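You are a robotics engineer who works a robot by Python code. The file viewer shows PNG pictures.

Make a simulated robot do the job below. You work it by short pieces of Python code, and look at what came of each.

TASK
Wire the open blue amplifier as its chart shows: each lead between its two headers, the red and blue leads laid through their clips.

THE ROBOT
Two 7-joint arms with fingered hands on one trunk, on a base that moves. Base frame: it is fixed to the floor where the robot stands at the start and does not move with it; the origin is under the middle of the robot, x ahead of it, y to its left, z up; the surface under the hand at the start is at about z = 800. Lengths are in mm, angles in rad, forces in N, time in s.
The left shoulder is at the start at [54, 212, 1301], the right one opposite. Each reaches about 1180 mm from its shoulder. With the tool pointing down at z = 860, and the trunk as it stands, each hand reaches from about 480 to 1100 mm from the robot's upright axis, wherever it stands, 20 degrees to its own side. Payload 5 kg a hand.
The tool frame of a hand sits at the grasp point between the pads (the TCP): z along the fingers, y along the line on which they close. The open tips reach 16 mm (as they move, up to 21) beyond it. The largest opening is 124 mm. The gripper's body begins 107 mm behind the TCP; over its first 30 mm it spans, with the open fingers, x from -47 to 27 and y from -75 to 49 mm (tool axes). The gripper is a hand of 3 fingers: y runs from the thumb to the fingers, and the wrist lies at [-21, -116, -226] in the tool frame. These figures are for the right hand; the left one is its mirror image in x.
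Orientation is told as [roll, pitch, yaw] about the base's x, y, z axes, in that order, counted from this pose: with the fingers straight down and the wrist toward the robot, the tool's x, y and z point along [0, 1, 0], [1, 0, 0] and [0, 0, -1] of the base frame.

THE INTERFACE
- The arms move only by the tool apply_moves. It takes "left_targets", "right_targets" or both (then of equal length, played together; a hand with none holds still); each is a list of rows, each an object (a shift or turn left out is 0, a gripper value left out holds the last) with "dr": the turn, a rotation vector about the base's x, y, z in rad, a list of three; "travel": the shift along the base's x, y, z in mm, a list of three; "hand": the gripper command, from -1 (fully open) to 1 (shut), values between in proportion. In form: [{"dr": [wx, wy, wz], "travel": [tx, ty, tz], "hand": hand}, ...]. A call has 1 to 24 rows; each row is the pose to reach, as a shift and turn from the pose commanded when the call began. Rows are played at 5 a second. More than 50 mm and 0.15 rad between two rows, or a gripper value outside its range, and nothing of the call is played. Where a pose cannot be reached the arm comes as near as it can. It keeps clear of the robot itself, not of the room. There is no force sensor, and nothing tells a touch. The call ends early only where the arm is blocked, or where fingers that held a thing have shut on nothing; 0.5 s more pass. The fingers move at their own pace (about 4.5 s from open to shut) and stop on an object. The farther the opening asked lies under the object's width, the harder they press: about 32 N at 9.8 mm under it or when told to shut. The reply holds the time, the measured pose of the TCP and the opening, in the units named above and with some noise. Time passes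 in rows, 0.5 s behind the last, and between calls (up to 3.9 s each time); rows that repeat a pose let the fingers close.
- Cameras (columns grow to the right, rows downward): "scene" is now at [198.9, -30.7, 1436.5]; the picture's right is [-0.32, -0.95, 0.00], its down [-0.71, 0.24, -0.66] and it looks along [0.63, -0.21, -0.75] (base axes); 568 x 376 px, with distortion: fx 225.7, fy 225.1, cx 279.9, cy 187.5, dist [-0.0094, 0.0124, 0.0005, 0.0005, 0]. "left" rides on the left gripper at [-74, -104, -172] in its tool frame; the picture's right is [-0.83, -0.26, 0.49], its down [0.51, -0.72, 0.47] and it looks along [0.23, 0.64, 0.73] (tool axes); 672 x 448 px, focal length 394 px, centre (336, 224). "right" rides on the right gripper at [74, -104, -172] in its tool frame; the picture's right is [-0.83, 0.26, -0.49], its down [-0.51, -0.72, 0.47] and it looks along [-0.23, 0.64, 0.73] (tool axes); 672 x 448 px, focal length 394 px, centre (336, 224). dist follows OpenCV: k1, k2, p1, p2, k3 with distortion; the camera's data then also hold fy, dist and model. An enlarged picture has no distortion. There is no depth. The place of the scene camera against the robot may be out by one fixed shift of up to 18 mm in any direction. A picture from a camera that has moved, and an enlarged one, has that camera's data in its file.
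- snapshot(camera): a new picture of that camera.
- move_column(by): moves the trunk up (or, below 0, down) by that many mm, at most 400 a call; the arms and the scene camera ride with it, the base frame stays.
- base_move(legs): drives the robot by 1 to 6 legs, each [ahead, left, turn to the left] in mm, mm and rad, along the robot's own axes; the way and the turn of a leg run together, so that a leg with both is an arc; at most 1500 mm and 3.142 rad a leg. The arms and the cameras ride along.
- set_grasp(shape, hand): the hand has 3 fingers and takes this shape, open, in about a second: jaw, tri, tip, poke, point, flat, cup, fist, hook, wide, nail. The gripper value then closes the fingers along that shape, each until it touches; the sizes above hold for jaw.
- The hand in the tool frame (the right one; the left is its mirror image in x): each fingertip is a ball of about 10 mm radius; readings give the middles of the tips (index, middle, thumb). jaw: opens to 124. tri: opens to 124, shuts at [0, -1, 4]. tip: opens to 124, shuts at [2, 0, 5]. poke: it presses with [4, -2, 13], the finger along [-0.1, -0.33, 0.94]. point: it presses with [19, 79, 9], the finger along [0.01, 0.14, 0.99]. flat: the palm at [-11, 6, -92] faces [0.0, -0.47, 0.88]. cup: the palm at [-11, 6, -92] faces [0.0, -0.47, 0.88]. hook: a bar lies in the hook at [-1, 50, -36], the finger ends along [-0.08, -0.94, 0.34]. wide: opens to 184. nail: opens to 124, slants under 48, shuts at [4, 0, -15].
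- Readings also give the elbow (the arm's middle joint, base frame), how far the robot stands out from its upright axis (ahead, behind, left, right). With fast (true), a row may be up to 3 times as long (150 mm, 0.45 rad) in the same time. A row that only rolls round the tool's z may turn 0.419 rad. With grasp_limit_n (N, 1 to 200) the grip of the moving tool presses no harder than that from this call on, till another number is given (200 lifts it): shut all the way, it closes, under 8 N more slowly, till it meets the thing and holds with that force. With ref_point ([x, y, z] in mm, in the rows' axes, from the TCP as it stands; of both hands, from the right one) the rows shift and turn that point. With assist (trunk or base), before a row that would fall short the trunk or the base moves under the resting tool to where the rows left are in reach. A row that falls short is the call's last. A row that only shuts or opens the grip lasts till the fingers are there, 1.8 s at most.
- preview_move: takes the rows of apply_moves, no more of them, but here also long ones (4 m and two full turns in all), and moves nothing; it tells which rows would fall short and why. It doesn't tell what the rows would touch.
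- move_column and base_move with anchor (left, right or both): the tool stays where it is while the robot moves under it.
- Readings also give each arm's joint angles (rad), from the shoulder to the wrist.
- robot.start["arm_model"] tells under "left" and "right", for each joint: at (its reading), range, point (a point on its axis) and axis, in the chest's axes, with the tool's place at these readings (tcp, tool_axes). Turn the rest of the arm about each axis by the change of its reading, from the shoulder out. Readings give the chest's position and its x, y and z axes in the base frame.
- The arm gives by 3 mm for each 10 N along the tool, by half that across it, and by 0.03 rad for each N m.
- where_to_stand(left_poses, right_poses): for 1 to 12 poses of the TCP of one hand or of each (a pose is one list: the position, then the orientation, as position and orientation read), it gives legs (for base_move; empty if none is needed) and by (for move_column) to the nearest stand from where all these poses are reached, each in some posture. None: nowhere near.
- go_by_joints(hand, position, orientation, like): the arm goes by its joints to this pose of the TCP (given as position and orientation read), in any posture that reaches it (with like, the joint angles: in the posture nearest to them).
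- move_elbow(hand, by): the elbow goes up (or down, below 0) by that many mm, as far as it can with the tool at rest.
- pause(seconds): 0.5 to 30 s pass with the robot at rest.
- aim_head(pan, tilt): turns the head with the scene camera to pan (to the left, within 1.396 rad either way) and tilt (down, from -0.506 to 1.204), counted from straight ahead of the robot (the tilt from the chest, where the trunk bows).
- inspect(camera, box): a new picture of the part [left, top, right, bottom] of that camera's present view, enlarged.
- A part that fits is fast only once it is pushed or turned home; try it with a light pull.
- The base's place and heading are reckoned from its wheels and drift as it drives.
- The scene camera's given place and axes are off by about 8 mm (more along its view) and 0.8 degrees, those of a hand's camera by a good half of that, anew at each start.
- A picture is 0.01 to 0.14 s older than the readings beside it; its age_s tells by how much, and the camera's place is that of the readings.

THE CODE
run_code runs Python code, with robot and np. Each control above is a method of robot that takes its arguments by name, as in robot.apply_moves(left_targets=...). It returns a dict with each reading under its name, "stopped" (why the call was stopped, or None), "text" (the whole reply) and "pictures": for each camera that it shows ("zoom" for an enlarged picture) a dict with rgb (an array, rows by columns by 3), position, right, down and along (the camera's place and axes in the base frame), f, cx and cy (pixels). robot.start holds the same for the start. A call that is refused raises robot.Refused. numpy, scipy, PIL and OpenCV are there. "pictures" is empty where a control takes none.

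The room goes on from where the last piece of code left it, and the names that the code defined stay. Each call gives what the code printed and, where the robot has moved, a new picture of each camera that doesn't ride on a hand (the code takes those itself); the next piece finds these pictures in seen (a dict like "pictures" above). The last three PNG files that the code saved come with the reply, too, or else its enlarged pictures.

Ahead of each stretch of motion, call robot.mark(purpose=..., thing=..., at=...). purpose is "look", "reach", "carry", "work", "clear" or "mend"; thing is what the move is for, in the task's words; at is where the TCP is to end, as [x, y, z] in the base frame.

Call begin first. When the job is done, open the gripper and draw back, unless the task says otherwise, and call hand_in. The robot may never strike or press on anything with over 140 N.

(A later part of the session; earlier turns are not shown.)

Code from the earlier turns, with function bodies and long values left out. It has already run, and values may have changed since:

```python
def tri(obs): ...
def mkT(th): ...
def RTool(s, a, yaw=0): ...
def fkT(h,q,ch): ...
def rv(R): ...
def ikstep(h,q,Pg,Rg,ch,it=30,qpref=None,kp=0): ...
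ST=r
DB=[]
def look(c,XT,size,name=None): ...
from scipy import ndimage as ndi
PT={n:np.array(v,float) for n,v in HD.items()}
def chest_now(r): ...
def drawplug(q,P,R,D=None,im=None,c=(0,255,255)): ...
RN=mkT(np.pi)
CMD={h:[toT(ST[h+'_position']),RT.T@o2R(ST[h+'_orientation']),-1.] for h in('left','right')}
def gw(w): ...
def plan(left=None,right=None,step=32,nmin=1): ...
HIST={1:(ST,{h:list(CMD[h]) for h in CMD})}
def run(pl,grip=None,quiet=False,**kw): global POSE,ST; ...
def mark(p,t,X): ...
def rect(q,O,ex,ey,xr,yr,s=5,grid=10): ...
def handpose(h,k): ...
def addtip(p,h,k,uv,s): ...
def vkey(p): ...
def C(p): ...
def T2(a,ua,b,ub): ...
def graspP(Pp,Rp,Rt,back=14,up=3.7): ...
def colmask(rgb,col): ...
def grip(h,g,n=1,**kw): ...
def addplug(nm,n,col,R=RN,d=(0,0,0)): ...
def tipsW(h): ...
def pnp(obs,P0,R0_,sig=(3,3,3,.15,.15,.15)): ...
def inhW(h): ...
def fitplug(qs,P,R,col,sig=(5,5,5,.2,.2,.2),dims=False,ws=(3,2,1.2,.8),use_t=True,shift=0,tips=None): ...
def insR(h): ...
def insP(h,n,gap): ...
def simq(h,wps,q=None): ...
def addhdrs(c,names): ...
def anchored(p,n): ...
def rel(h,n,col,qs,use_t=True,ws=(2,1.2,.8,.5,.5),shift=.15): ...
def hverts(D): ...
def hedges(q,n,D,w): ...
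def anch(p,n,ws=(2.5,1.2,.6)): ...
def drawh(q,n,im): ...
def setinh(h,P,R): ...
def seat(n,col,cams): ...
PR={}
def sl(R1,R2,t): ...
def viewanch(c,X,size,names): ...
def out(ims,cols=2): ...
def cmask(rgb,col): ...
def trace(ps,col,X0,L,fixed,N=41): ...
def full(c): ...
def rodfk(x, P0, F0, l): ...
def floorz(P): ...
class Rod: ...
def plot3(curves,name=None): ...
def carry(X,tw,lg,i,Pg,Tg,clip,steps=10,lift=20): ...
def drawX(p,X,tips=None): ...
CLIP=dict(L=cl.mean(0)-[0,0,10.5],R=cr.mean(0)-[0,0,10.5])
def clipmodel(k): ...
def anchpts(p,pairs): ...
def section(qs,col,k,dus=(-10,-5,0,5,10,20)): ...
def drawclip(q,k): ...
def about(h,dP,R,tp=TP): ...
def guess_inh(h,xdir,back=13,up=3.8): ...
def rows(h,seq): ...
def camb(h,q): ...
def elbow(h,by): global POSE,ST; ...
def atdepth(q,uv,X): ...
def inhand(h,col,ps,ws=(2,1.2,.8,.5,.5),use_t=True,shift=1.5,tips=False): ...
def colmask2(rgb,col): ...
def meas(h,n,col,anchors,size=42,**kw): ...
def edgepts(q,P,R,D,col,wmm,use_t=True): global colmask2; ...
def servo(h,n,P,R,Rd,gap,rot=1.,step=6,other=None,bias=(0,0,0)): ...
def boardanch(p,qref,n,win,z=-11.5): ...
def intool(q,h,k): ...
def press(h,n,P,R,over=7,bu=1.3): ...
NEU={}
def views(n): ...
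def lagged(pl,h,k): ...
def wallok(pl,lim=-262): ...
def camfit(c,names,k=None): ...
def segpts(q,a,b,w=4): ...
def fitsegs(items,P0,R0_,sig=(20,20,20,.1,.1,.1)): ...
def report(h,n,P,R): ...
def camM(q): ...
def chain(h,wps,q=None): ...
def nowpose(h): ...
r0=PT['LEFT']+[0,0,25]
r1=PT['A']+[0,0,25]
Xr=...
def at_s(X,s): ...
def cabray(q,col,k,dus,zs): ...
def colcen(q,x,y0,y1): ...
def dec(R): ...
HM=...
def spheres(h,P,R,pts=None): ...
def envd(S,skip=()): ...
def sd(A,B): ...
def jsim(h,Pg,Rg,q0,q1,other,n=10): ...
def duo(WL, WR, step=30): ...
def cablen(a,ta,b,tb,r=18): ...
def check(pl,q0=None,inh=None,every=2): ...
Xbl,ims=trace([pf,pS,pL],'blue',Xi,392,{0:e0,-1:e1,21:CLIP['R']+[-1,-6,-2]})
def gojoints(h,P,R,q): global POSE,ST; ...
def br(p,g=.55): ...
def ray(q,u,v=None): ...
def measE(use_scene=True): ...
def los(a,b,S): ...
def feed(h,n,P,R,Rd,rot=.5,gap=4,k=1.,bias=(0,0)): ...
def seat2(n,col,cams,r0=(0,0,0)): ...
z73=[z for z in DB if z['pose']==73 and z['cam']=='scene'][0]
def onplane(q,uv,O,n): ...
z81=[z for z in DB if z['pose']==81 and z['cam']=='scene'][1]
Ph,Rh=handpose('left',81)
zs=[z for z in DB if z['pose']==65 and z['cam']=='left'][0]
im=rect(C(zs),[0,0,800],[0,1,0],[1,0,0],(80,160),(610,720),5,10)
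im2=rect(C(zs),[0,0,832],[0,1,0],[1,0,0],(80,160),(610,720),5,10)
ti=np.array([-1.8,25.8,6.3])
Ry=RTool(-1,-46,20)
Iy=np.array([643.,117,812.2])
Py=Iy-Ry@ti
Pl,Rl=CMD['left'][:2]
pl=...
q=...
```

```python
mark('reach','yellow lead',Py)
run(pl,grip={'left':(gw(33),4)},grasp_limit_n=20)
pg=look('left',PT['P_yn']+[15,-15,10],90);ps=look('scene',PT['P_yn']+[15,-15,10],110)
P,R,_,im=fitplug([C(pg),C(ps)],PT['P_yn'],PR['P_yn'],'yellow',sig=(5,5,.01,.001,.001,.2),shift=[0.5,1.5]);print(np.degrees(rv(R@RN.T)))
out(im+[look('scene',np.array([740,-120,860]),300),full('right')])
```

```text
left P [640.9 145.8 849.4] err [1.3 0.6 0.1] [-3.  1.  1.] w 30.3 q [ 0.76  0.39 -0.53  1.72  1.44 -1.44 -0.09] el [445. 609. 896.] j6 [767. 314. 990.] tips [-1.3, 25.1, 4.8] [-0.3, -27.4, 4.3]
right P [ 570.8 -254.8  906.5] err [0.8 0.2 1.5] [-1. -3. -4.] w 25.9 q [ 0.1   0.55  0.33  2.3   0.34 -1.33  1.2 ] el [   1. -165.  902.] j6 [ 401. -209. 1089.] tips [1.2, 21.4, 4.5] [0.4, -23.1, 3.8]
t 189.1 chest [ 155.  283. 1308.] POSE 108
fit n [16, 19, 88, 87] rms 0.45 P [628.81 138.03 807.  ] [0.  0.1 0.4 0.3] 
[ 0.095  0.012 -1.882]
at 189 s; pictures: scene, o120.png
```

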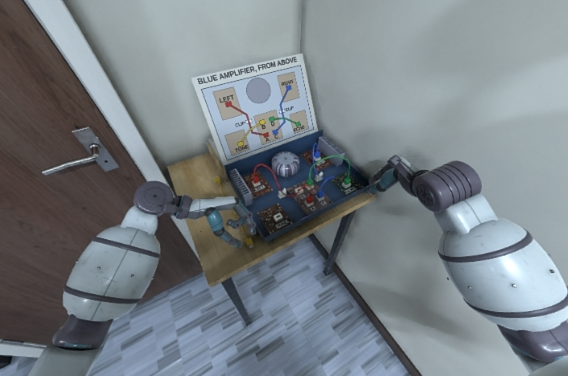

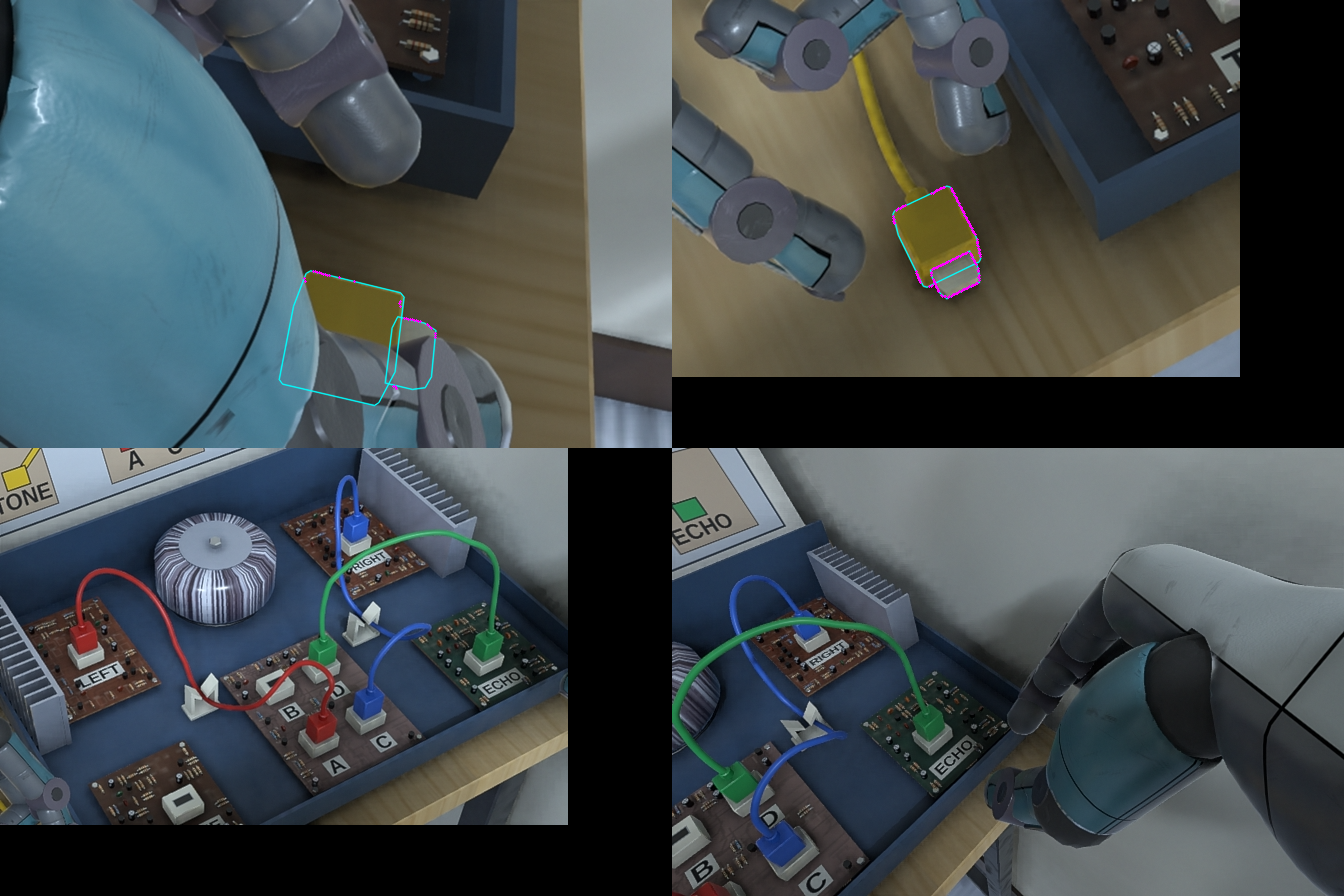

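```python
PT['P_yn']=P;PR['P_yn']=R
print(tri([(C(ps),420,191),(C(pg),515,125)]),tri([(C(ps),428,239),(C(pg),475,198)]))
print([t.round(1) for t in tipsW('left')])
pS2=look('scene',np.array([745,-40,860]),170);pL2=look('left',np.array([730,-50,870]),200);pR2=look('right',np.array([700,-170,880]),260)
Xi=np.array([r0,[839,16,874],[848,-15,884],[820,-46,848],[788,-47,828],CLIP['L']+[0,-5,-3],[718,-52,838],[700,-62,865],[685,-85,900],[668,-95,892],[662,-95,875],r1])
Xr,ims=trace([pS2,pL2],'red',Xi,392,{0:r0,-1:r1});print(Xr[18:].round().tolist())
g0=PT['D']+[0,0,25];g1=PT['ECHO']+[0,0,25];a=np.linspace(0,np.pi,15)
pS3=look('scene',np.array([700,-200,890]),200)
Xg,ims2=trace([pS3,pR2],'green',g0+(g1-g0)*((1-np.cos(a))/2)[:,None]+np.sin(a)[:,None]*[0,0,100],270,{0:g0,-1:g1});print(Xg[::3].round().tolist())
out(ims+ims2)
a=seat2('D','green',['scene','right']);out(a[2:]+[look('scene',CLIP['L'],60),look('scene',CLIP['R'],60)])
```

```text
(array([613.695,  98.954, 836.366]), [0.4, 0.4]) (array([613.543,  98.251, 808.819]), [0.0, 0.0])
[array([644.7, 120.3, 847.2]), array([627.7, 170. , 846.7])]
len 381.84706943063554
[[775.0, -47.0, 821.0], [766.0, -45.0, 818.0], [756.0, -45.0, 818.0], [747.0, -45.0, 818.0], [737.0, -46.0, 820.0], [729.0, -48.0, 823.0], [720.0, -52.0, 827.0], [713.0, -55.0, 832.0], [706.0, -59.0, 837.0], [700.0, -63.0, 844.0], [696.0, -67.0, 851.0], [694.0, -71.0, 860.0], [693.0, -76.0, 868.0], [691.0, -81.0, 876.0], [689.0, -86.0, 884.0], [685.0, -91.0, 890.0], [677.0, -95.0, 894.0], [668.0, -97.0, 896.0], [659.0, -96.0, 893.0], [657.0, -96.0, 884.0], [658.0, -95.0, 875.0], [660.0, -94.0, 866.0], [661.0, -95.0, 856.0]]
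len 272.09072777233854
[[721.0, -140.0, 856.0], [723.0, -138.0, 876.0], [725.0, -139.0, 896.0], [725.0, -145.0, 915.0], [721.0, -160.0, 929.0], [714.0, -175.0, 941.0], [704.0, -190.0, 949.0], [693.0, -207.0, 953.0], [683.0, -224.0, 949.0], [676.0, -240.0, 938.0], [671.0, -252.0, 922.0], [667.0, -255.0, 903.0], [663.0, -255.0, 883.0], [660.0, -255.0, 863.0]]
anch scene [0.11 0.19] 92 0.01
anch right [-0.15  1.04] 102 0.03
fit n [124, 0, 157, 0] rms 0.43 P [ 720.5  -139.69  831.08] [-0.1 -0.  -0.1  0.1] 
SEAT D [-0.02 -0.05  0.16] [-0.7  1.9  1.4]
at 189 s; pictures: o121.png, o122.png
```

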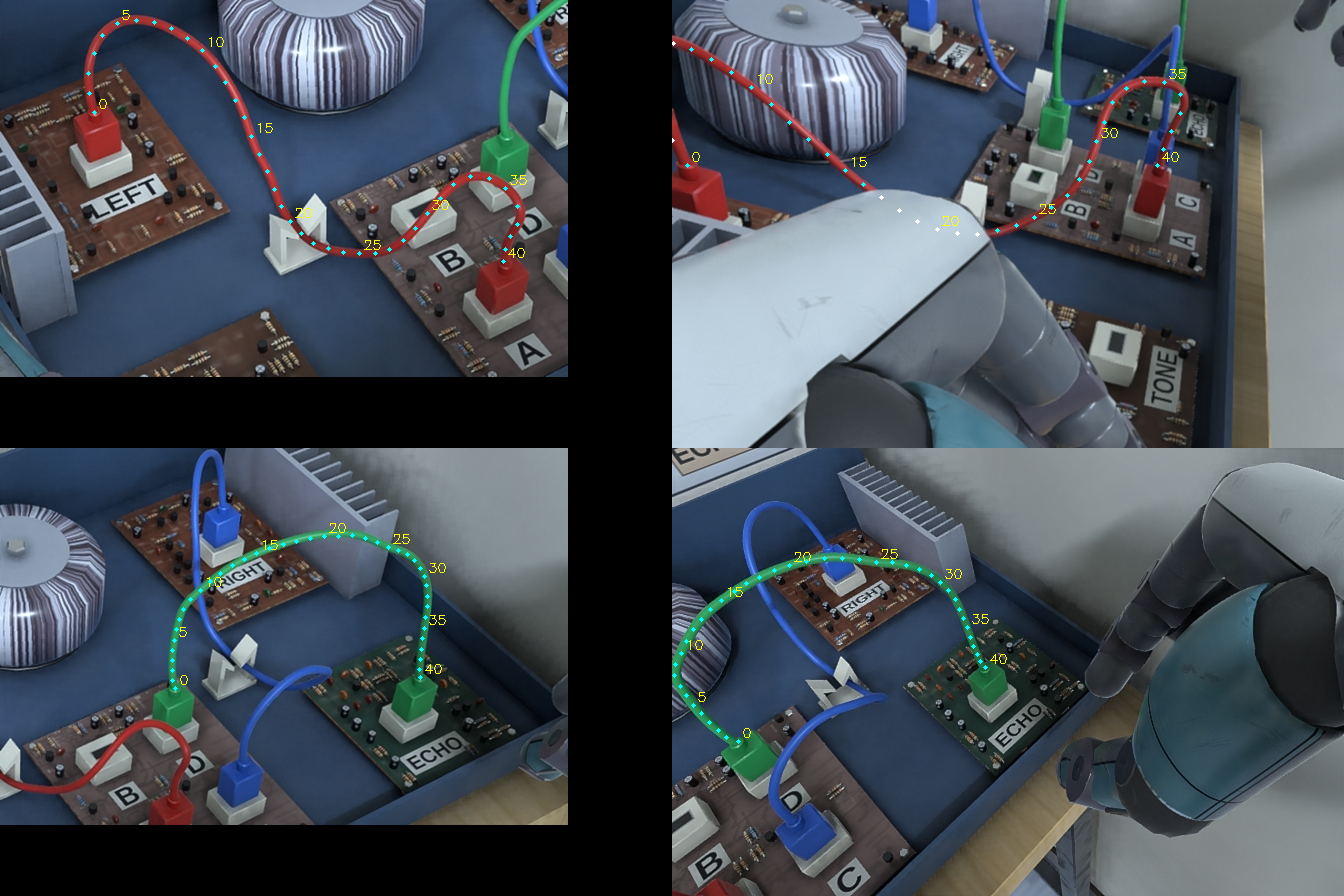

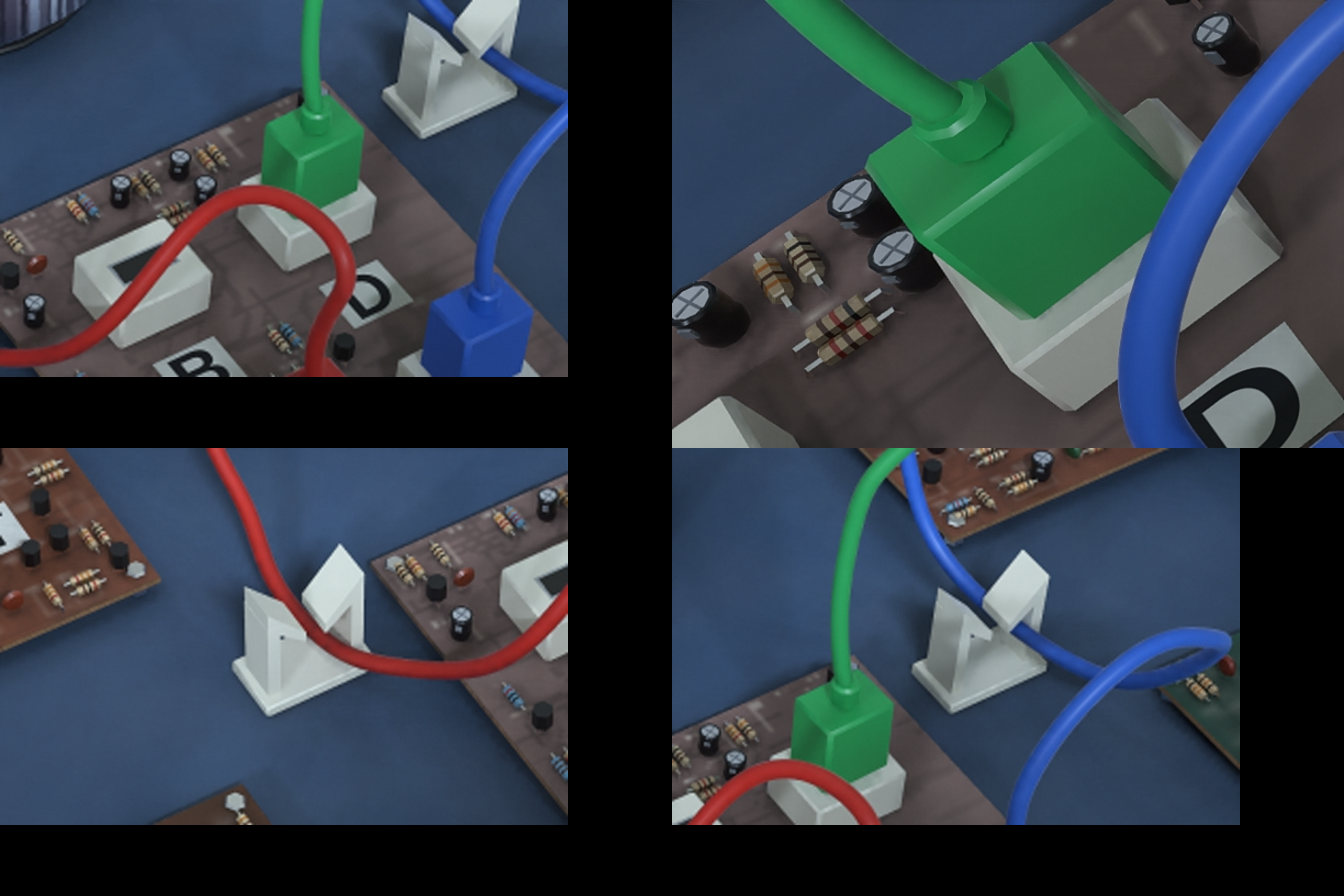

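```python
ti=np.array(ST['left_fingertips'][0]);err=np.array([1.0,0.4,0])
I0=np.array([642.5,119.8,812.8]);Ry=CMD['left'][1]
run(plan(left=[(I0-Ry@ti-err,Ry)],step=11))
print([t.round(1) for t in tipsW('left')])
out([look('left',PT['P_yn']+[15,-15,10],70),look('scene',PT['P_yn']+[15,-15,10],90)])
```

```text
left P [638.6 144.8 816.9] err [1.6 0.3 1.7] [-3.  1. -1.] w 30.8 q [ 0.74  0.38 -0.54  1.68  1.43 -1.41 -0.14] el [438. 607. 888.] j6 [765. 314. 957.] tips [-1.3, 25.1, 4.8] [-0.3, -27.4, 4.3]
right P [ 570.6 -254.7  906.6] err [0.6 0.3 1.6] [-1. -3. -4.] w 25.9 q [ 0.1   0.55  0.33  2.3   0.34 -1.33  1.2 ] el [   1. -165.  902.] j6 [ 401. -208. 1089.] tips [1.2, 21.4, 4.5] [0.4, -23.1, 3.8]
t 190.1 chest [ 154.  283. 1308.] POSE 109
[array([643.1, 119.7, 814.6]), array([626.2, 169.4, 814.1])]
at 190 s; pictures: scene, o123.png
```

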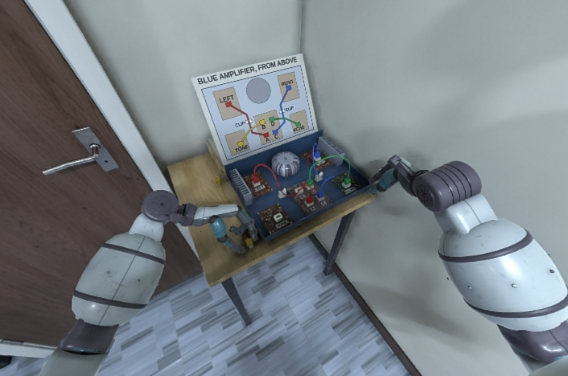

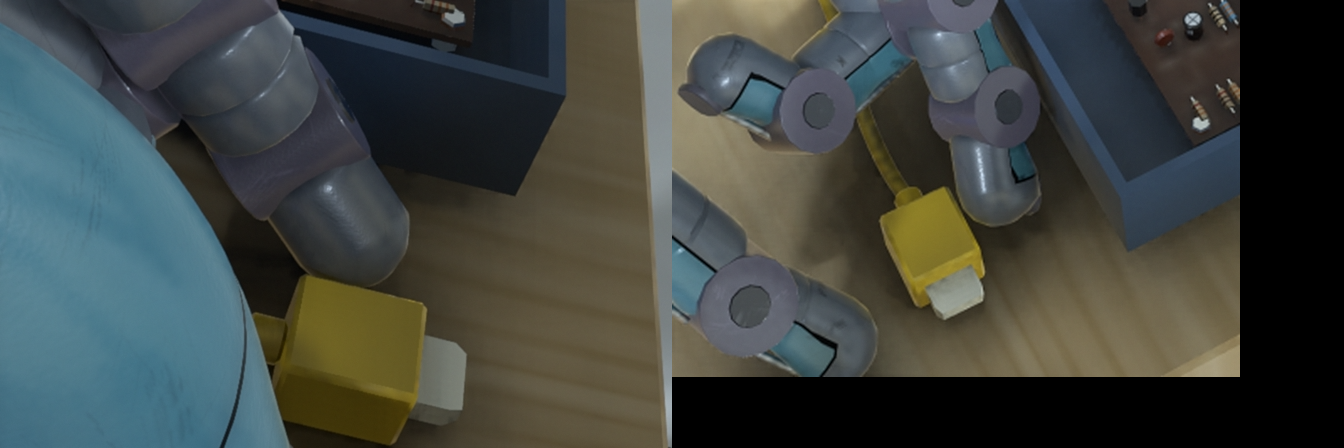

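```python
R1=RTool(-1,-46,16);R2=RTool(-1,-46,8);err=np.array([1.4,0.3,1.2])
mark('work','yellow lead',np.array([641,140,812.3])-R2@ti)
run(plan(left=[(np.array([641,124,812.6])-R1@ti-err,R1),(np.array([640,138,812.6])-R2@ti-err,R2)],step=14),grip={'left':(gw(26),2)})
T_=tipsW('left');print([t.round(1) for t in T_]);Pg=np.r_[629,T_[0][1]+18.5,807.1]
pg=look('left',Pg+[10,-5,5],70);ps=look('scene',Pg+[10,-5,5],90)
P,R,_,im=fitplug([C(pg),C(ps)],Pg,mkT(.1)@RN,'yellow',sig=(5,5,.01,.001,.001,.3),shift=[0.5,1.5]);print(np.degrees(rv(R@RN.T)),[((t-P)@R).round(1) for t in T_])
out(im)
```

```text
left P [639.9 163.4 814.4] err [0.5 0.2 0.6] [-1. -2.  3.] w 24.8 q [ 0.82  0.37 -0.58  1.57  1.52 -1.56 -0.3 ] el [466. 594. 905.] j6 [799. 302. 956.] tips [-1.9, 18.6, 4.6] [-2.3, -18.4, 2.2]
right P [ 569.2 -255.1  904.5] err [-0.8 -0.1 -0.5] [-1. -3. -4.] w 25.9 q [ 0.1   0.55  0.33  2.3   0.34 -1.33  1.2 ] el [   2. -162.  906.] j6 [ 401. -208. 1089.] tips [1.2, 21.4, 4.5] [0.4, -23.1, 3.8]
t 191.6 chest [ 154.  283. 1308.] POSE 110
[array([637.7, 144.1, 812.5]), array([633.8, 180.9, 814.4])]
fit n [8, 4, 53, 25] rms 0.66 P [628.96 164.79 807.1 ] [ 0.3 -0.1 -1.4 -1.4] 
[  0.001  -0.002 -10.436] [array([-12.3,  18.8,   5.4]), array([ -1.9, -16.8,   7.3])]
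at 192 s; pictures: scene, o124.png
```

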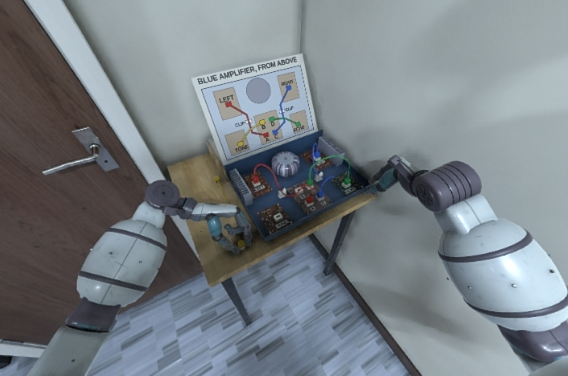

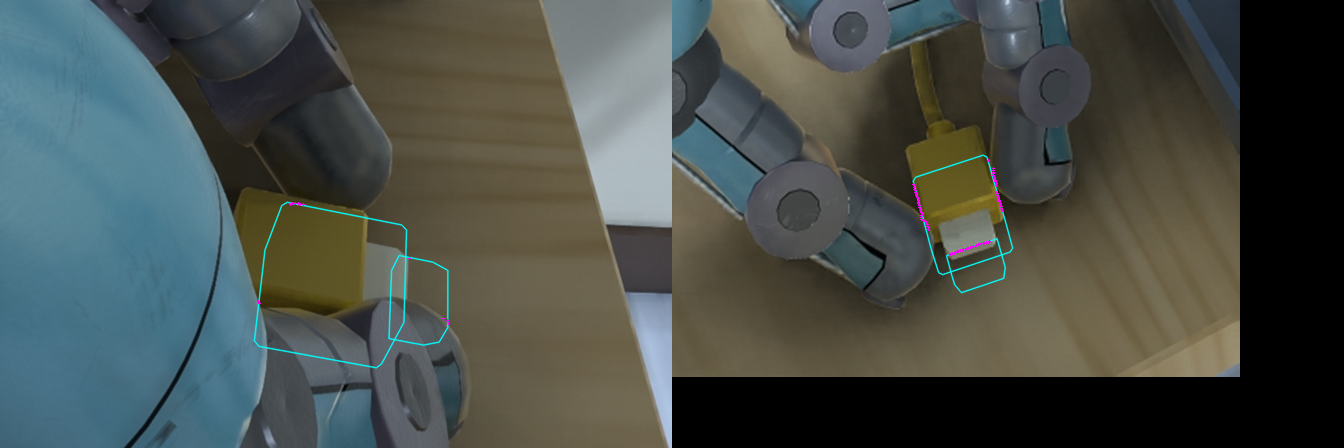

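```python
P,R,_,im=fitplug([C(pg),C(ps)],np.array([636,163.5,807.1]),mkT(-.18)@RN,'yellow',sig=(5,5,.01,.001,.001,.3),shift=[0.5,1.5]);print(np.degrees(rv(R@RN.T)),[((t-P)@R).round(1) for t in T_])
PT['P_yn']=P;PR['P_yn']=R;print(ST['left_fingertips'])
out(im)
```

```text
fit n [13, 28, 93, 87] rms 0.49 P [635.35 162.55 807.1 ] [ 0.1  0.1  0.  -0.1] 
[  0.006   0.004 -10.831] [array([-5.8, 17.7,  5.4]), array([  4.9, -17.8,   7.3])]
[[-1.9, 18.6, 4.6], [12.7, -4.6, -66.0], [-2.3, -18.4, 2.2]]
at 192 s; pictures: o125.png
```

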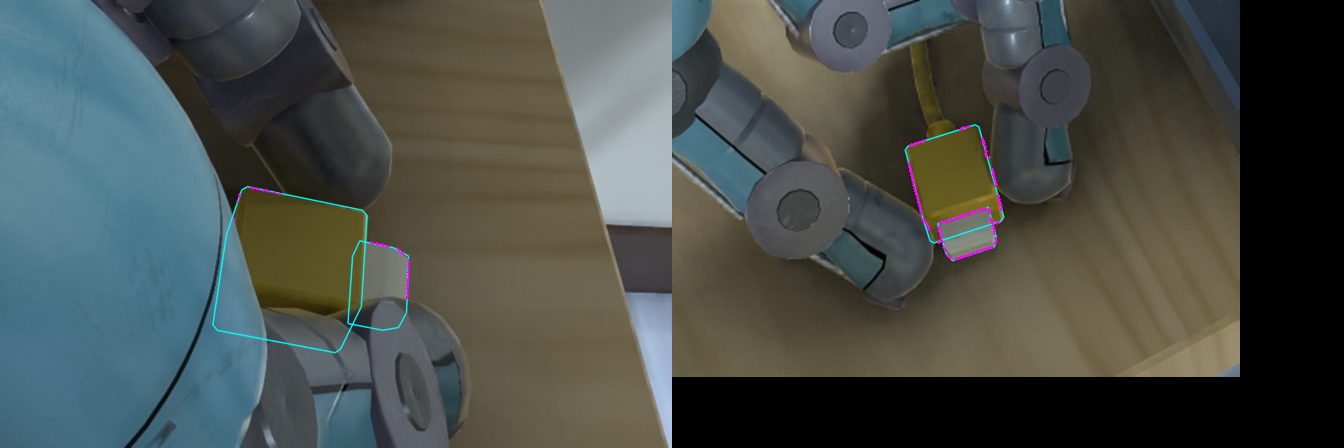

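```python
Rt=RTool(-1,-46,-8.5);G=graspP(PT['P_yn'],PR['P_yn'],Rt,back=13.5,up=4.8)+[-0.5,1.0,-0.5];print(G,CMD['left'][0])
mark('reach','yellow lead',G)
Pl,Rl=CMD['left'][:2]
pl=plan(left=[(Pl+[0,1,1.5],Rl),((Pl+G)/2+[0,3,1.5],sl(Rl,Rt,.55)),(G,Rt)],step=18);pl['left']=[(Pl+[0,0,1],Rl)]*3+pl['left']
run(pl,grip={'left':gw(31)})
T_=tipsW('left');print([t.round(1) for t in T_],ST['left_fingertips'])
pg=look('left',P+[10,-5,5],70);ps=look('scene',P+[15,-15,5],100)
P,R,_,im=fitplug([C(pg),C(ps)],P,R,'yellow',sig=(5,5,.01,.001,.001,.3),shift=[0.5,1.5]);print(np.degrees(rv(R@RN.T)),[((t-P)@R).round(1) for t in T_])
out(im)
```

```text
[650.953 160.587 814.178] [639.42  163.162 813.799]
left P [651.6 160.1 815.2] err [ 0.7 -0.5  1. ] [4. 5. 0.] w 28.3 q [ 0.96  0.3  -0.68  1.38  1.57 -1.75 -0.49] el [514. 547. 933.] j6 [845. 248. 957.] tips [-1.2, 25.5, 6.2] [-0.7, -26.4, 4.2]
right P [ 569.1 -255.1  904.5] err [-0.9 -0.1 -0.5] [-1. -3. -4.] w 25.9 q [ 0.1   0.55  0.33  2.3   0.34 -1.33  1.2 ] el [   1. -164.  903.] j6 [ 401. -208. 1089.] tips [1.2, 21.4, 4.5] [0.4, -23.1, 3.8]
t 193.7 chest [ 154.  284. 1308.] POSE 111
[array([642.2, 135.8, 811.4]), array([651.7, 186.9, 812.6])] [[-1.2, 25.5, 6.2], [13.2, -4.1, -56.2], [-0.7, -26.4, 4.2]]
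fit n [50, 43, 115, 87] rms 0.5 P [635.27 162.19 807.1 ] [ 0.3 -0.2  0.2 -0.2] 
[ -0.041   0.007 -11.91 ] [array([-12.3,  24.4,   4.3]), array([-11. , -27.5,   5.5])]
at 194 s; pictures: scene, o126.png
```

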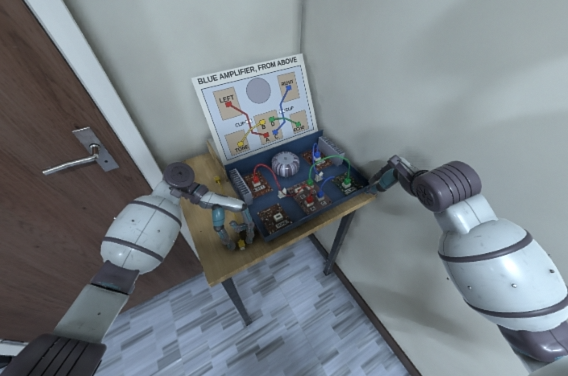

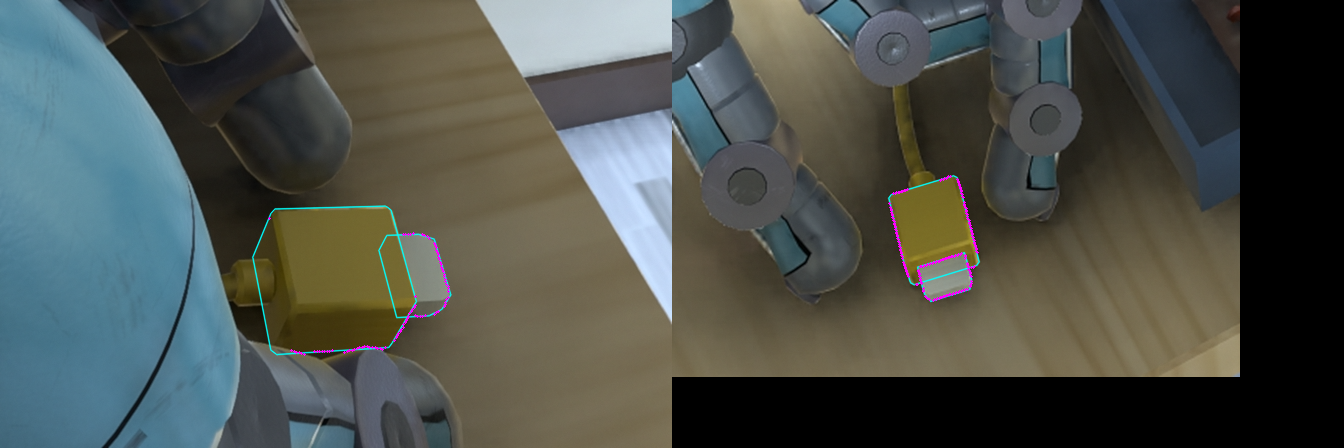

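```python
PT['P_yn']=P;PR['P_yn']=R
Pn=CMD['left'][0]+[2,-1,-1]
run({'left':[(Pn,Rt)]*3},grip={'left':(1.0,1)},grasp_limit_n=21)
guess_inh('left',R[:,0],13.5,4.5);Pp,Rp=inhW('left')
pg=look('left',Pp+[8,0,0],50);ps=look('scene',Pp+[10,0,0],70)
im=inhand('left','yellow',[pg,ps]);print(dec(insR('left')));out(im)
```

```text
left P [653.4 158.8 814.1] err [ 0.5 -0.8  0.9] [ 4. -1. -3.] w 9.9 q [ 0.96  0.3  -0.68  1.38  1.57 -1.75 -0.5 ] el [517. 539. 928.] j6 [846. 246. 956.] tips [-2.5, 13.4, 5.7] [-2.8, -17.9, 3.5]
right P [ 569.1 -255.1  904.7] err [-0.9 -0.1 -0.3] [-1. -3. -4.] w 25.9 q [ 0.1   0.55  0.33  2.3   0.34 -1.33  1.2 ] el [  -1. -165.  903.] j6 [ 401. -207. 1089.] tips [1.2, 21.4, 4.5] [0.4, -23.1, 3.8]
t 195.6 chest [ 154.  284. 1308.] POSE 112
fit n [9, 43, 47, 87] rms 0.61 P [635.48 164.52 806.85] [-0.  -0.  -0.4  0.1] 
left inh [-7.71 -2.67 18.02] axis [-0.709 -0.052  0.703] wide [-0.004  0.998  0.07 ] [array([-13.2,  15.1,   5.8]), array([-12.9, -16.2,   6.1])]
(-1, 45, -3, -3)
at 196 s; pictures: scene, o127.png
```

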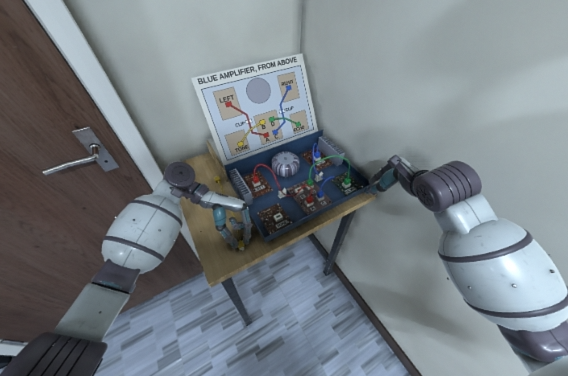

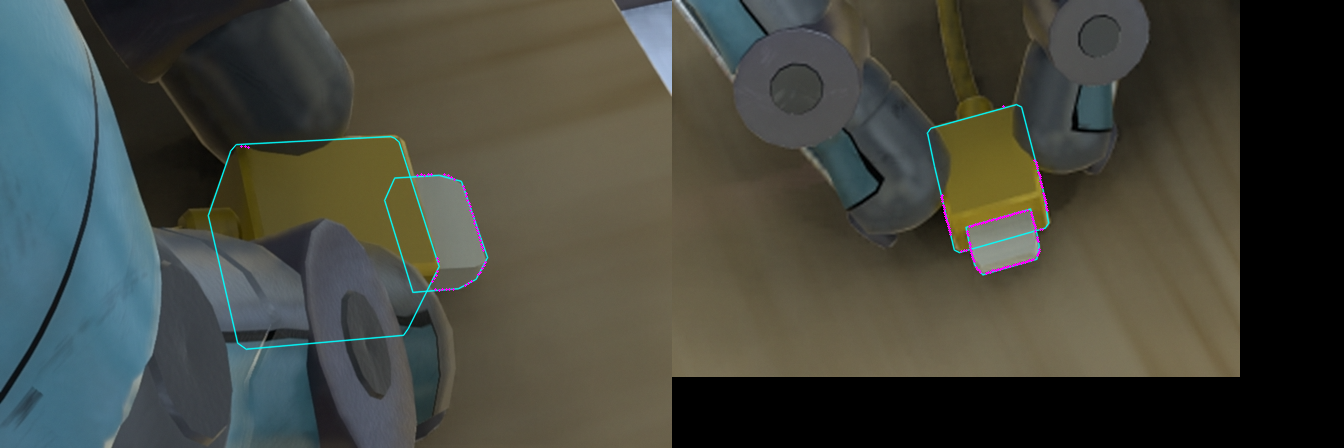

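```python
ch=chest_now(ST)
PL={n:np.array([list(PT[n]+[a,b,c])+[3.5] for a in(-3.5,0,3.5) for b in(-5.5,0,5.5) for c in(4,10,16.5)]+[list(PT[n]+[0,0,22])+[4]]) for n in('A','C','D')}
for t in(20,25,30,35,40):
    Rq=RTool(-1,t,0);Pq=PT['B']+[-5,0,13]-Rq@[1.5,-1,4.3];S=spheres('right',Pq,Rq)
    print(t,'red,blue,green',[sd(S,np.c_[X,np.full(41,2)]) for X in(Xr,Xbl,Xg)],'plugs',[sd(S,PL[n]) for n in PL])
for Lp,lt,ly in(((490,315,835),-30,0),((490,315,835),-30,-15),((490,315,835),-10,0),((490,315,800),-20,0),((490,315,870),-30,0)):
    Rl=RTool(-1,lt,ly);q,e,pts=ikstep('left',HIST[82][0]['left_joint angles'],np.array(Lp,float),Rl,ch);SL=spheres('left',np.array(Lp,float),Rl,pts);o=[]
    for yw in(-22,-30):
      for t in(58,63):
        Rq=RTool(1,t,yw);Pq=np.array([738,207,813.]);q,e,pts=ikstep('right',HIST[86][0]['right_joint angles'],Pq,Rq,ch);S=spheres('right',Pq,Rq,pts);o.append((yw,t,sd(S,SL),envd(S[50:])))
    print(Lp,lt,ly,o)
```

```text
20 red,blue,green [-9, 6, 2] plugs [24, 19, 1]
25 red,blue,green [-9, 2, 3] plugs [20, 15, 1]
30 red,blue,green [-9, 0, 4] plugs [16, 12, 1]
35 red,blue,green [-7, -3, 5] plugs [11, 8, 1]
40 red,blue,green [-8, -5, 6] plugs [7, 4, 1]
(490, 315, 835) -30 0 [(-22, 58, 35, (45, 4)), (-22, 63, 29, (38, 4)), (-30, 58, 7, (47, 4)), (-30, 63, -1, (40, 4))]
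(490, 315, 835) -30 -15 [(-22, 58, 25, (45, 4)), (-22, 63, 17, (38, 4)), (-30, 58, -3, (47, 4)), (-30, 63, -13, (40, 4))]
(490, 315, 835) -10 0 [(-22, 58, 34, (45, 4)), (-22, 63, 28, (38, 4)), (-30, 58, 5, (47, 4)), (-30, 63, -3, (40, 4))]
(490, 315, 800) -20 0 [(-22, 58, 46, (45, 4)), (-22, 63, 35, (38, 4)), (-30, 58, 20, (47, 4)), (-30, 63, 7, (40, 4))]
(490, 315, 870) -30 0 [(-22, 58, 31, (45, 4)), (-22, 63, 29, (38, 4)), (-30, 58, 2, (47, 4)), (-30, 63, -2, (40, 4))]
at 196 s; pictures: none, as the robot has not moved
```

```python
Lw=(np.array([480,295,818.]),RTool(-1,-25,-4));Pl,Rl=CMD['left'][:2]
pl=plan(left=[(Pl+[-5,8,9],Rl),((600,225,828),RTool(-1,-42,-8)),((530,280,824),RTool(-1,-32,-6)),Lw],step=22)
mark('carry','yellow lead',Lw[0]);run(pl)
ps=look('scene',np.array([745,195,807]),150);out([ps,full('left')])
```

```text
left P [481.1 295.1 817.1] err [ 1.1  0.1 -0.9] [0. 1. 1.] w 9.5 q [ 0.48  0.69 -0.53  2.18  1.36 -1.49 -0.43] el [350. 756. 924.] j6 [ 603.  402. 1012.] tips [-2.6, 13.5, 5.9] [-1.6, -17.8, 3.9]
right P [ 569.3 -255.1  904.6] err [-0.7 -0.1 -0.4] [ 1. -4. -6.] w 25.9 q [ 0.1   0.55  0.33  2.3   0.34 -1.33  1.2 ] el [  -1. -165.  903.] j6 [ 401. -208. 1089.] tips [1.2, 21.4, 4.5] [0.4, -23.1, 3.8]
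t 198.3 chest [ 155.  284. 1307.] POSE 113
at 198 s; pictures: scene, o128.png
```

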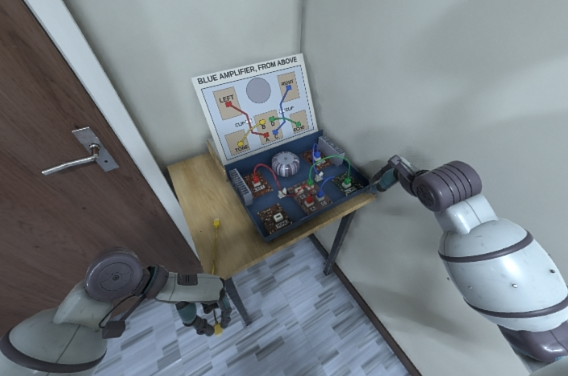

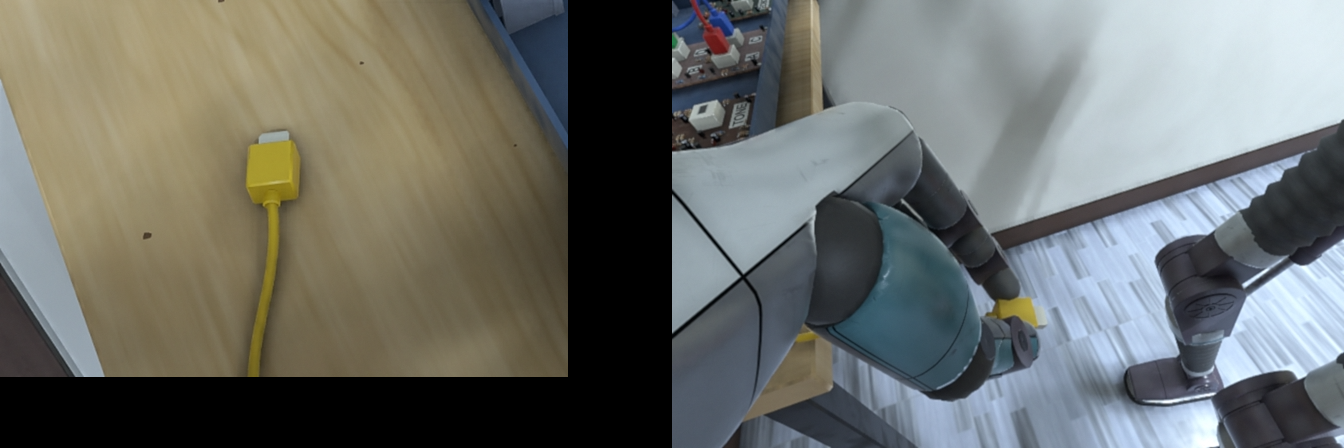

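```python
ps=look('scene',np.array([755,197,807]),70);q=C(ps)
m=colmask(ps['rgb'],'yellow');d=ndi.distance_transform_edt(m);iy,ix=np.unravel_index(d.argmax(),d.shape);r_=ray(q,(ix,iy));Xc=q['position']+r_*(807-q['position'][2])/r_[2]
Rf=mkT(np.radians(-19));P,R,_,im=fitplug([q],Xc+10*Rf[:,0]+[0,0,.1],Rf,'yellow',sig=(5,5,.01,.001,.001,.3));yw=np.degrees(rv(R))[2];print(yw)
PT['P_yf']=P;PR['P_yf']=R;out(im)
Rg=RTool(1,56,yw);Gf=graspP(P,R,Rg,back=13.5,up=4.2);print(Gf)
ch=chest_now(ST);ptsL=fkT('left',ST['left_joint angles'],ch)[2];SL=spheres('left',*CMD['left'][:2],ptsL)
CAB=np.c_[np.vstack([Xr,Xbl,Xg]),np.full(123,2)]
for Pq,Rq in((Gf,Rg),(Gf+[-30,-8,100],RTool(1,52,yw-3))):
    q1,e,pts=ikstep('right',HIST[83][0]['right_joint angles'],Pq,Rq,ch);S=spheres('right',Pq,Rq,pts);print(q1.round(2),e,pts[3].round(),envd(S[50:]),sd(S,SL))
jsim('right',None,None,ST['right_joint angles'],q1,np.vstack([SL,CAB]))
q2=ikstep('right',[0.55,0.25,-0.65,2.23,0.11,-1.2,-0.83],Pq,Rq,ch)[0]
jsim('right',None,None,ST['right_joint angles'],q2,np.vstack([SL,CAB]))
```

```text
fit n [128, 37] rms 0.57 P [763.56 194.64 807.1 ] [-0. -0.] 
-22.77703124648411
[748.054 201.145 813.543]
[ 0.75  0.53 -1.03  2.04 -0.1  -0.85 -0.39] 5.394688969651556e-07 [ 258. -175.  910.] (42, 4) 30
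[ 0.84  0.55 -0.99  2.25  0.05 -1.13 -0.38] 1.6704308105311565e-06 [ 286. -189.  930.] (106, 5) 48
0.0 [ 570. -256.  905.] (-1, 30, 26, 0) el [   1. -164.  903.] j6 [ 401. -208. 1089.] env (12, 5) other 73
0.1 [ 605. -204.  900.] (-1, 26, 38, -4) el [  32. -167.  896.] j6 [ 433. -173. 1084.] env (54, 0) other 42
0.2 [ 635. -153.  897.] (-1, 20, 50, -9) el [  62. -169.  891.] j6 [ 460. -135. 1082.] env (48, 0) other 0
0.3 [ 660. -102.  897.] (-1, 14, 63, -13) el [  92. -171.  889.] j6 [ 484.  -96. 1081.] env (47, 0) other -1
0.4 [680. -53. 899.] (-1, 6, 76, -16) el [ 122. -174.  889.] j6 [ 503.  -55. 1082.] env (48, 0) other 25
0.5 [696.  -6. 902.] (1, 4, -90, 18) el [ 152. -176.  891.] j6 [ 517.  -15. 1083.] env (50, 0) other 61
0.6 [707.  39. 905.] (1, 14, -76, 18) el [ 180. -179.  895.] j6 [ 526.   24. 1083.] env (43, 1) other 97
0.7 [715.  81. 908.] (1, 25, -62, 16) el [ 208. -181.  901.] j6 [ 530.   62. 1083.] env (37, 1) other 106
0.8 [719. 121. 911.] (1, 34, -49, 13) el [ 235. -184.  909.] j6 [ 531.   98. 1080.] env (48, 1) other 81
0.9 [720. 159. 913.] (1, 44, -37, 7) el [ 261. -186.  919.] j6 [ 527.  131. 1076.] env (63, 1) other 62
1.0 [718. 193. 914.] (1, 52, -26, 0) el [ 286. -189.  930.] j6 [ 520.  160. 1069.] env (87, 1) other 48
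0.0 [ 570. -256.  905.] (-1, 30, 26, 0) el [   1. -164.  903.] j6 [ 401. -208. 1089.] env (12, 5) other 73
0.1 [ 590. -211.  888.] (-1, 24, 38, -4) el [  20. -154.  892.] j6 [ 422. -178. 1076.] env (45, 0) other 51
0.2 [ 608. -167.  874.] (-1, 18, 50, -7) el [  40. -144.  881.] j6 [ 442. -146. 1066.] env (30, 0) other 27
0.3 [ 625. -123.  865.] (-1, 11, 63, -10) el [  59. -133.  873.] j6 [ 461. -112. 1059.] env (15, 0) other 2
0.4 [641. -79. 860.] (-1, 4, 76, -12) el [  80. -123.  865.] j6 [ 477.  -75. 1054.] env (9, 0) other -1
0.5 [657. -35. 859.] (-1, -5, 90, -13) el [ 101. -112.  858.] j6 [ 492.  -38. 1052.] env (8, 0) other 29
0.6 [672.   9. 862.] (1, 14, -76, 14) el [ 121. -101.  853.] j6 [ 504.    1. 1052.] env (11, 0) other 67
0.7 [687.  53. 869.] (1, 24, -63, 13) el [143. -91. 849.] j6 [ 513.   41. 1054.] env (19, 0) other 98
0.8 [699.  98. 880.] (1, 33, -49, 10) el [164. -80. 847.] j6 [ 518.   81. 1058.] env (31, 0) other 84
0.9 [710. 145. 895.] (1, 43, -37, 6) el [185. -69. 845.] j6 [ 521.  121. 1063.] env (55, 0) other 64
1.0 [718. 193. 914.] (1, 52, -26, 0) el [206. -58. 845.] j6 [ 519.  160. 1069.] env (87, 1) other 48
at 198 s; pictures: o129.png
```

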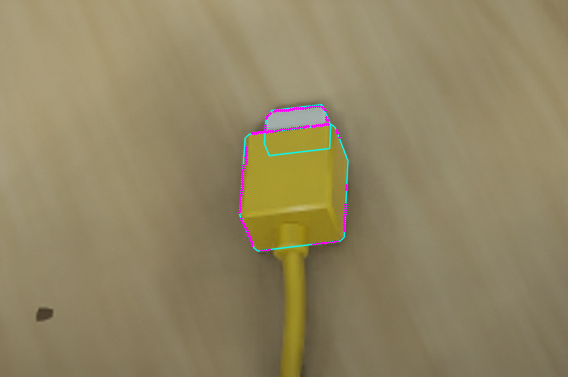

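```python
pl=plan(right=[((595,-110,955),RTool(-1,22,45)),((660,50,955),RTool(1,14,-78)),((715,165,915),RTool(1,44,-37)),(Gf+[-4,-2,38],Rg),(Gf+[0,0,7],Rg)],step=38)
check(pl,every=2);print(min(sd(spheres('right',P,R),CAB) for P,R in pl['right']));wallok(pl)
pl2=plan(right=[((600,-150,950),RTool(-1,27,32)),((640,-40,965),RTool(-1,20,45))],step=38);qq=check(pl2,every=3)
jsim('right',None,None,qq['right'],q1,np.vstack([SL,CAB]))
```

```text
0   l[480 295 818] m0.33 el[350 756 926] env(71, 4) r[ 572 -238  912] m0.19 el[   7 -170  905] env(29, 5) gap 404 cable 586
2   l[480 295 818] m0.33 el[350 756 926] env(71, 4) r[ 584 -164  942] m0.10 el[  43 -194  911] env(99, 0) gap 359 cable 523
4   l[480 295 818] m0.33 el[350 756 926] env(71, 4) r[ 597 -102  955] m0.07 el[  89 -214  918] env(81, 5) gap 319 cable 470
6   l[480 295 818] m0.33 el[350 756 926] env(71, 4) r[611 -58 955] m0.07 el[ 132 -234  931] env(61, 5) gap 275 cable 428
8   l[480 295 818] m0.33 el[350 756 926] env(71, 4) r[626 -22 955] m0.09 el[ 179 -243  943] env(52, 5) gap 241 cable 395
10   l[480 295 818] m0.33 el[350 756 926] env(71, 4) r[641  10 955] m0.13 el[ 226 -244  954] env(51, 5) gap 214 cable 368
12   l[480 295 818] m0.33 el[350 756 926] env(71, 4) r[657  43 955] m0.17 el[ 275 -237  964] env(58, 5) gap 190 cable 344
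14   l[480 295 818] m0.33 el[350 756 926] env(71, 4) r[672  79 952] m0.18 el[ 300 -229  969] env(66, 5) gap 155 cable 320
16   l[480 295 818] m0.33 el[350 756 926] env(71, 4) r[688 115 942] m0.19 el[ 313 -223  971] env(72, 5) gap 117 cable 296
18   l[480 295 818] m0.33 el[350 756 926] env(71, 4) r[705 149 925] m0.23 el[ 324 -219  974] env(76, 5) gap 78 cable 277
20   l[480 295 818] m0.33 el[350 756 926] env(71, 4) r[728 182 895] m0.31 el[ 324 -218  972] env(68, 1) gap 36 cable 266
22   l[480 295 818] m0.33 el[350 756 926] env(71, 4) r[746 200 837] m0.43 el[ 308 -215  961] env(23, 4) gap 32 cable 267
23   l[480 295 818] m0.33 el[350 756 926] env(71, 4) r[748 201 821] m0.46 el[ 304 -211  956] env(6, 4) gap 33 cable 269
60
min v elbow, wrist [-245. -215.]
0   l[480 295 818] m0.33 el[350 756 926] env(71, 4) r[ 574 -240  914] m0.19 el[   9 -168  903] env(28, 5) gap 406 cable 589
3   l[480 295 818] m0.33 el[350 756 926] env(71, 4) r[ 607 -130  954] m0.09 el[  89 -183  896] env(108, 0) gap 338 cable 502
6   l[480 295 818] m0.33 el[350 756 926] env(71, 4) r[640 -40 965] m0.10 el[ 177 -181  896] env(114, 5) gap 269 cable 435
0.0 [640. -40. 965.] (-1, 20, 45, 0) el [ 177. -181.  896.] j6 [ 489.  -27. 1170.] env (114, 5) other 71
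0.1 [652. -15. 960.] (-1, 15, 56, -4) el [ 189. -182.  898.] j6 [ 499.   -7. 1162.] env (111, 0) other 85
0.2 [664.   9. 954.] (-1, 10, 67, -8) el [ 201. -182.  900.] j6 [ 507.   13. 1154.] env (105, 0) other 103
0.3 [674.  33. 948.] (-1, 3, 78, -11) el [ 212. -183.  903.] j6 [ 513.   33. 1146.] env (97, 1) other 122
0.4 [683.  56. 943.] (-1, -4, 90, -13) el [ 224. -184.  906.] j6 [ 519.   53. 1137.] env (83, 1) other 137
0.5 [691.  78. 938.] (1, 13, -79, 14) el [ 235. -185.  909.] j6 [ 522.   72. 1128.] env (73, 1) other 139
0.6 [699. 101. 932.] (1, 21, -67, 14) el [ 245. -185.  913.] j6 [ 524.   91. 1117.] env (66, 1) other 114
0.7 [705. 123. 928.] (1, 29, -56, 12) el [ 256. -186.  917.] j6 [ 525.  110. 1107.] env (66, 1) other 93
0.8 [711. 146. 923.] (1, 37, -45, 9) el [ 266. -187.  921.] j6 [ 525.  128. 1095.] env (70, 1) other 74
0.9 [715. 169. 918.] (1, 45, -35, 5) el [ 276. -188.  926.] j6 [ 523.  145. 1082.] env (75, 1) other 59
1.0 [718. 193. 914.] (1, 52, -26, 0) el [ 286. -189.  930.] j6 [ 520.  160. 1069.] env (87, 1) other 48
at 198 s; pictures: none, as the robot has not moved
```

```python
mark('reach','yellow lead',Gf)
if wallok(pl2) and run(pl2,grip={'right':gw(33)},grasp_limit_n=21):
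    va=[look('right',CLIP['L']-[0,0,5],60),look('scene',CLIP['L']-[0,0,5],60),look('right',PT['B']+[0,0,10],140),full('right')]
    try: zB=viewanch('right',PT['B']+[10,0,-12],90,['B'])[1]
    except Exception as e: print(e)
    gojoints('right',Pq,Rq,q1)
    pg=look('right',PT['P_yf']-[6,0,0],60)
    out(va+[drawplug(C(pg),PT['P_yf'],PR['P_yf'])])
```

```text
min v elbow, wrist [-187. -215.]
left P [481.2 294.6 817.3] err [ 1.2 -0.4 -0.7] [-2. -3.  1.] w 9.8 q [ 0.48  0.69 -0.53  2.18  1.36 -1.48 -0.43] el [351. 753. 928.] j6 [ 603.  402. 1012.] tips [-2.9, 14.2, 5.3] [-1.6, -17.8, 4.2]
right P [641.3 -39.5 964.4] err [ 1.3  0.5 -0.6] [-5.  1.  1.] w 32.6 q [ 0.53  0.53 -0.22  2.41  0.22 -1.76  1.16] el [ 181. -177.  894.] j6 [ 491.  -26. 1169.] tips [0.8, 26.1, 4.8] [-0.3, -27.2, 2.9]
t 200.2 chest [ 154.  283. 1308.] POSE 114
anch right [-0.04  1.57] 119 0.02
None
left P [481.3 294.6 817.4] err [ 1.3 -0.4 -0.6] [-2. -3.  1.] w 9.7 q [ 0.48  0.69 -0.53  2.18  1.36 -1.48 -0.43] el [351. 753. 928.] j6 [ 602.  402. 1013.] tips [-2.9, 14.2, 5.3] [-3.1, -18.4, 4.1]
right P [718.  192.9 914.1] err [-0.  -0.3  0.6] [ 1. -1.  0.] w 32.6 q [ 0.82  0.54 -0.97  2.25  0.05 -1.13 -0.4 ] el [ 285. -182.  928.] j6 [ 520.  161. 1070.] tips [0.8, 26.1, 4.8] [-0.3, -27.2, 2.9]
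t 203.0 chest [ 154.  284. 1308.] POSE 115
at 203 s; pictures: scene, o130.png
```

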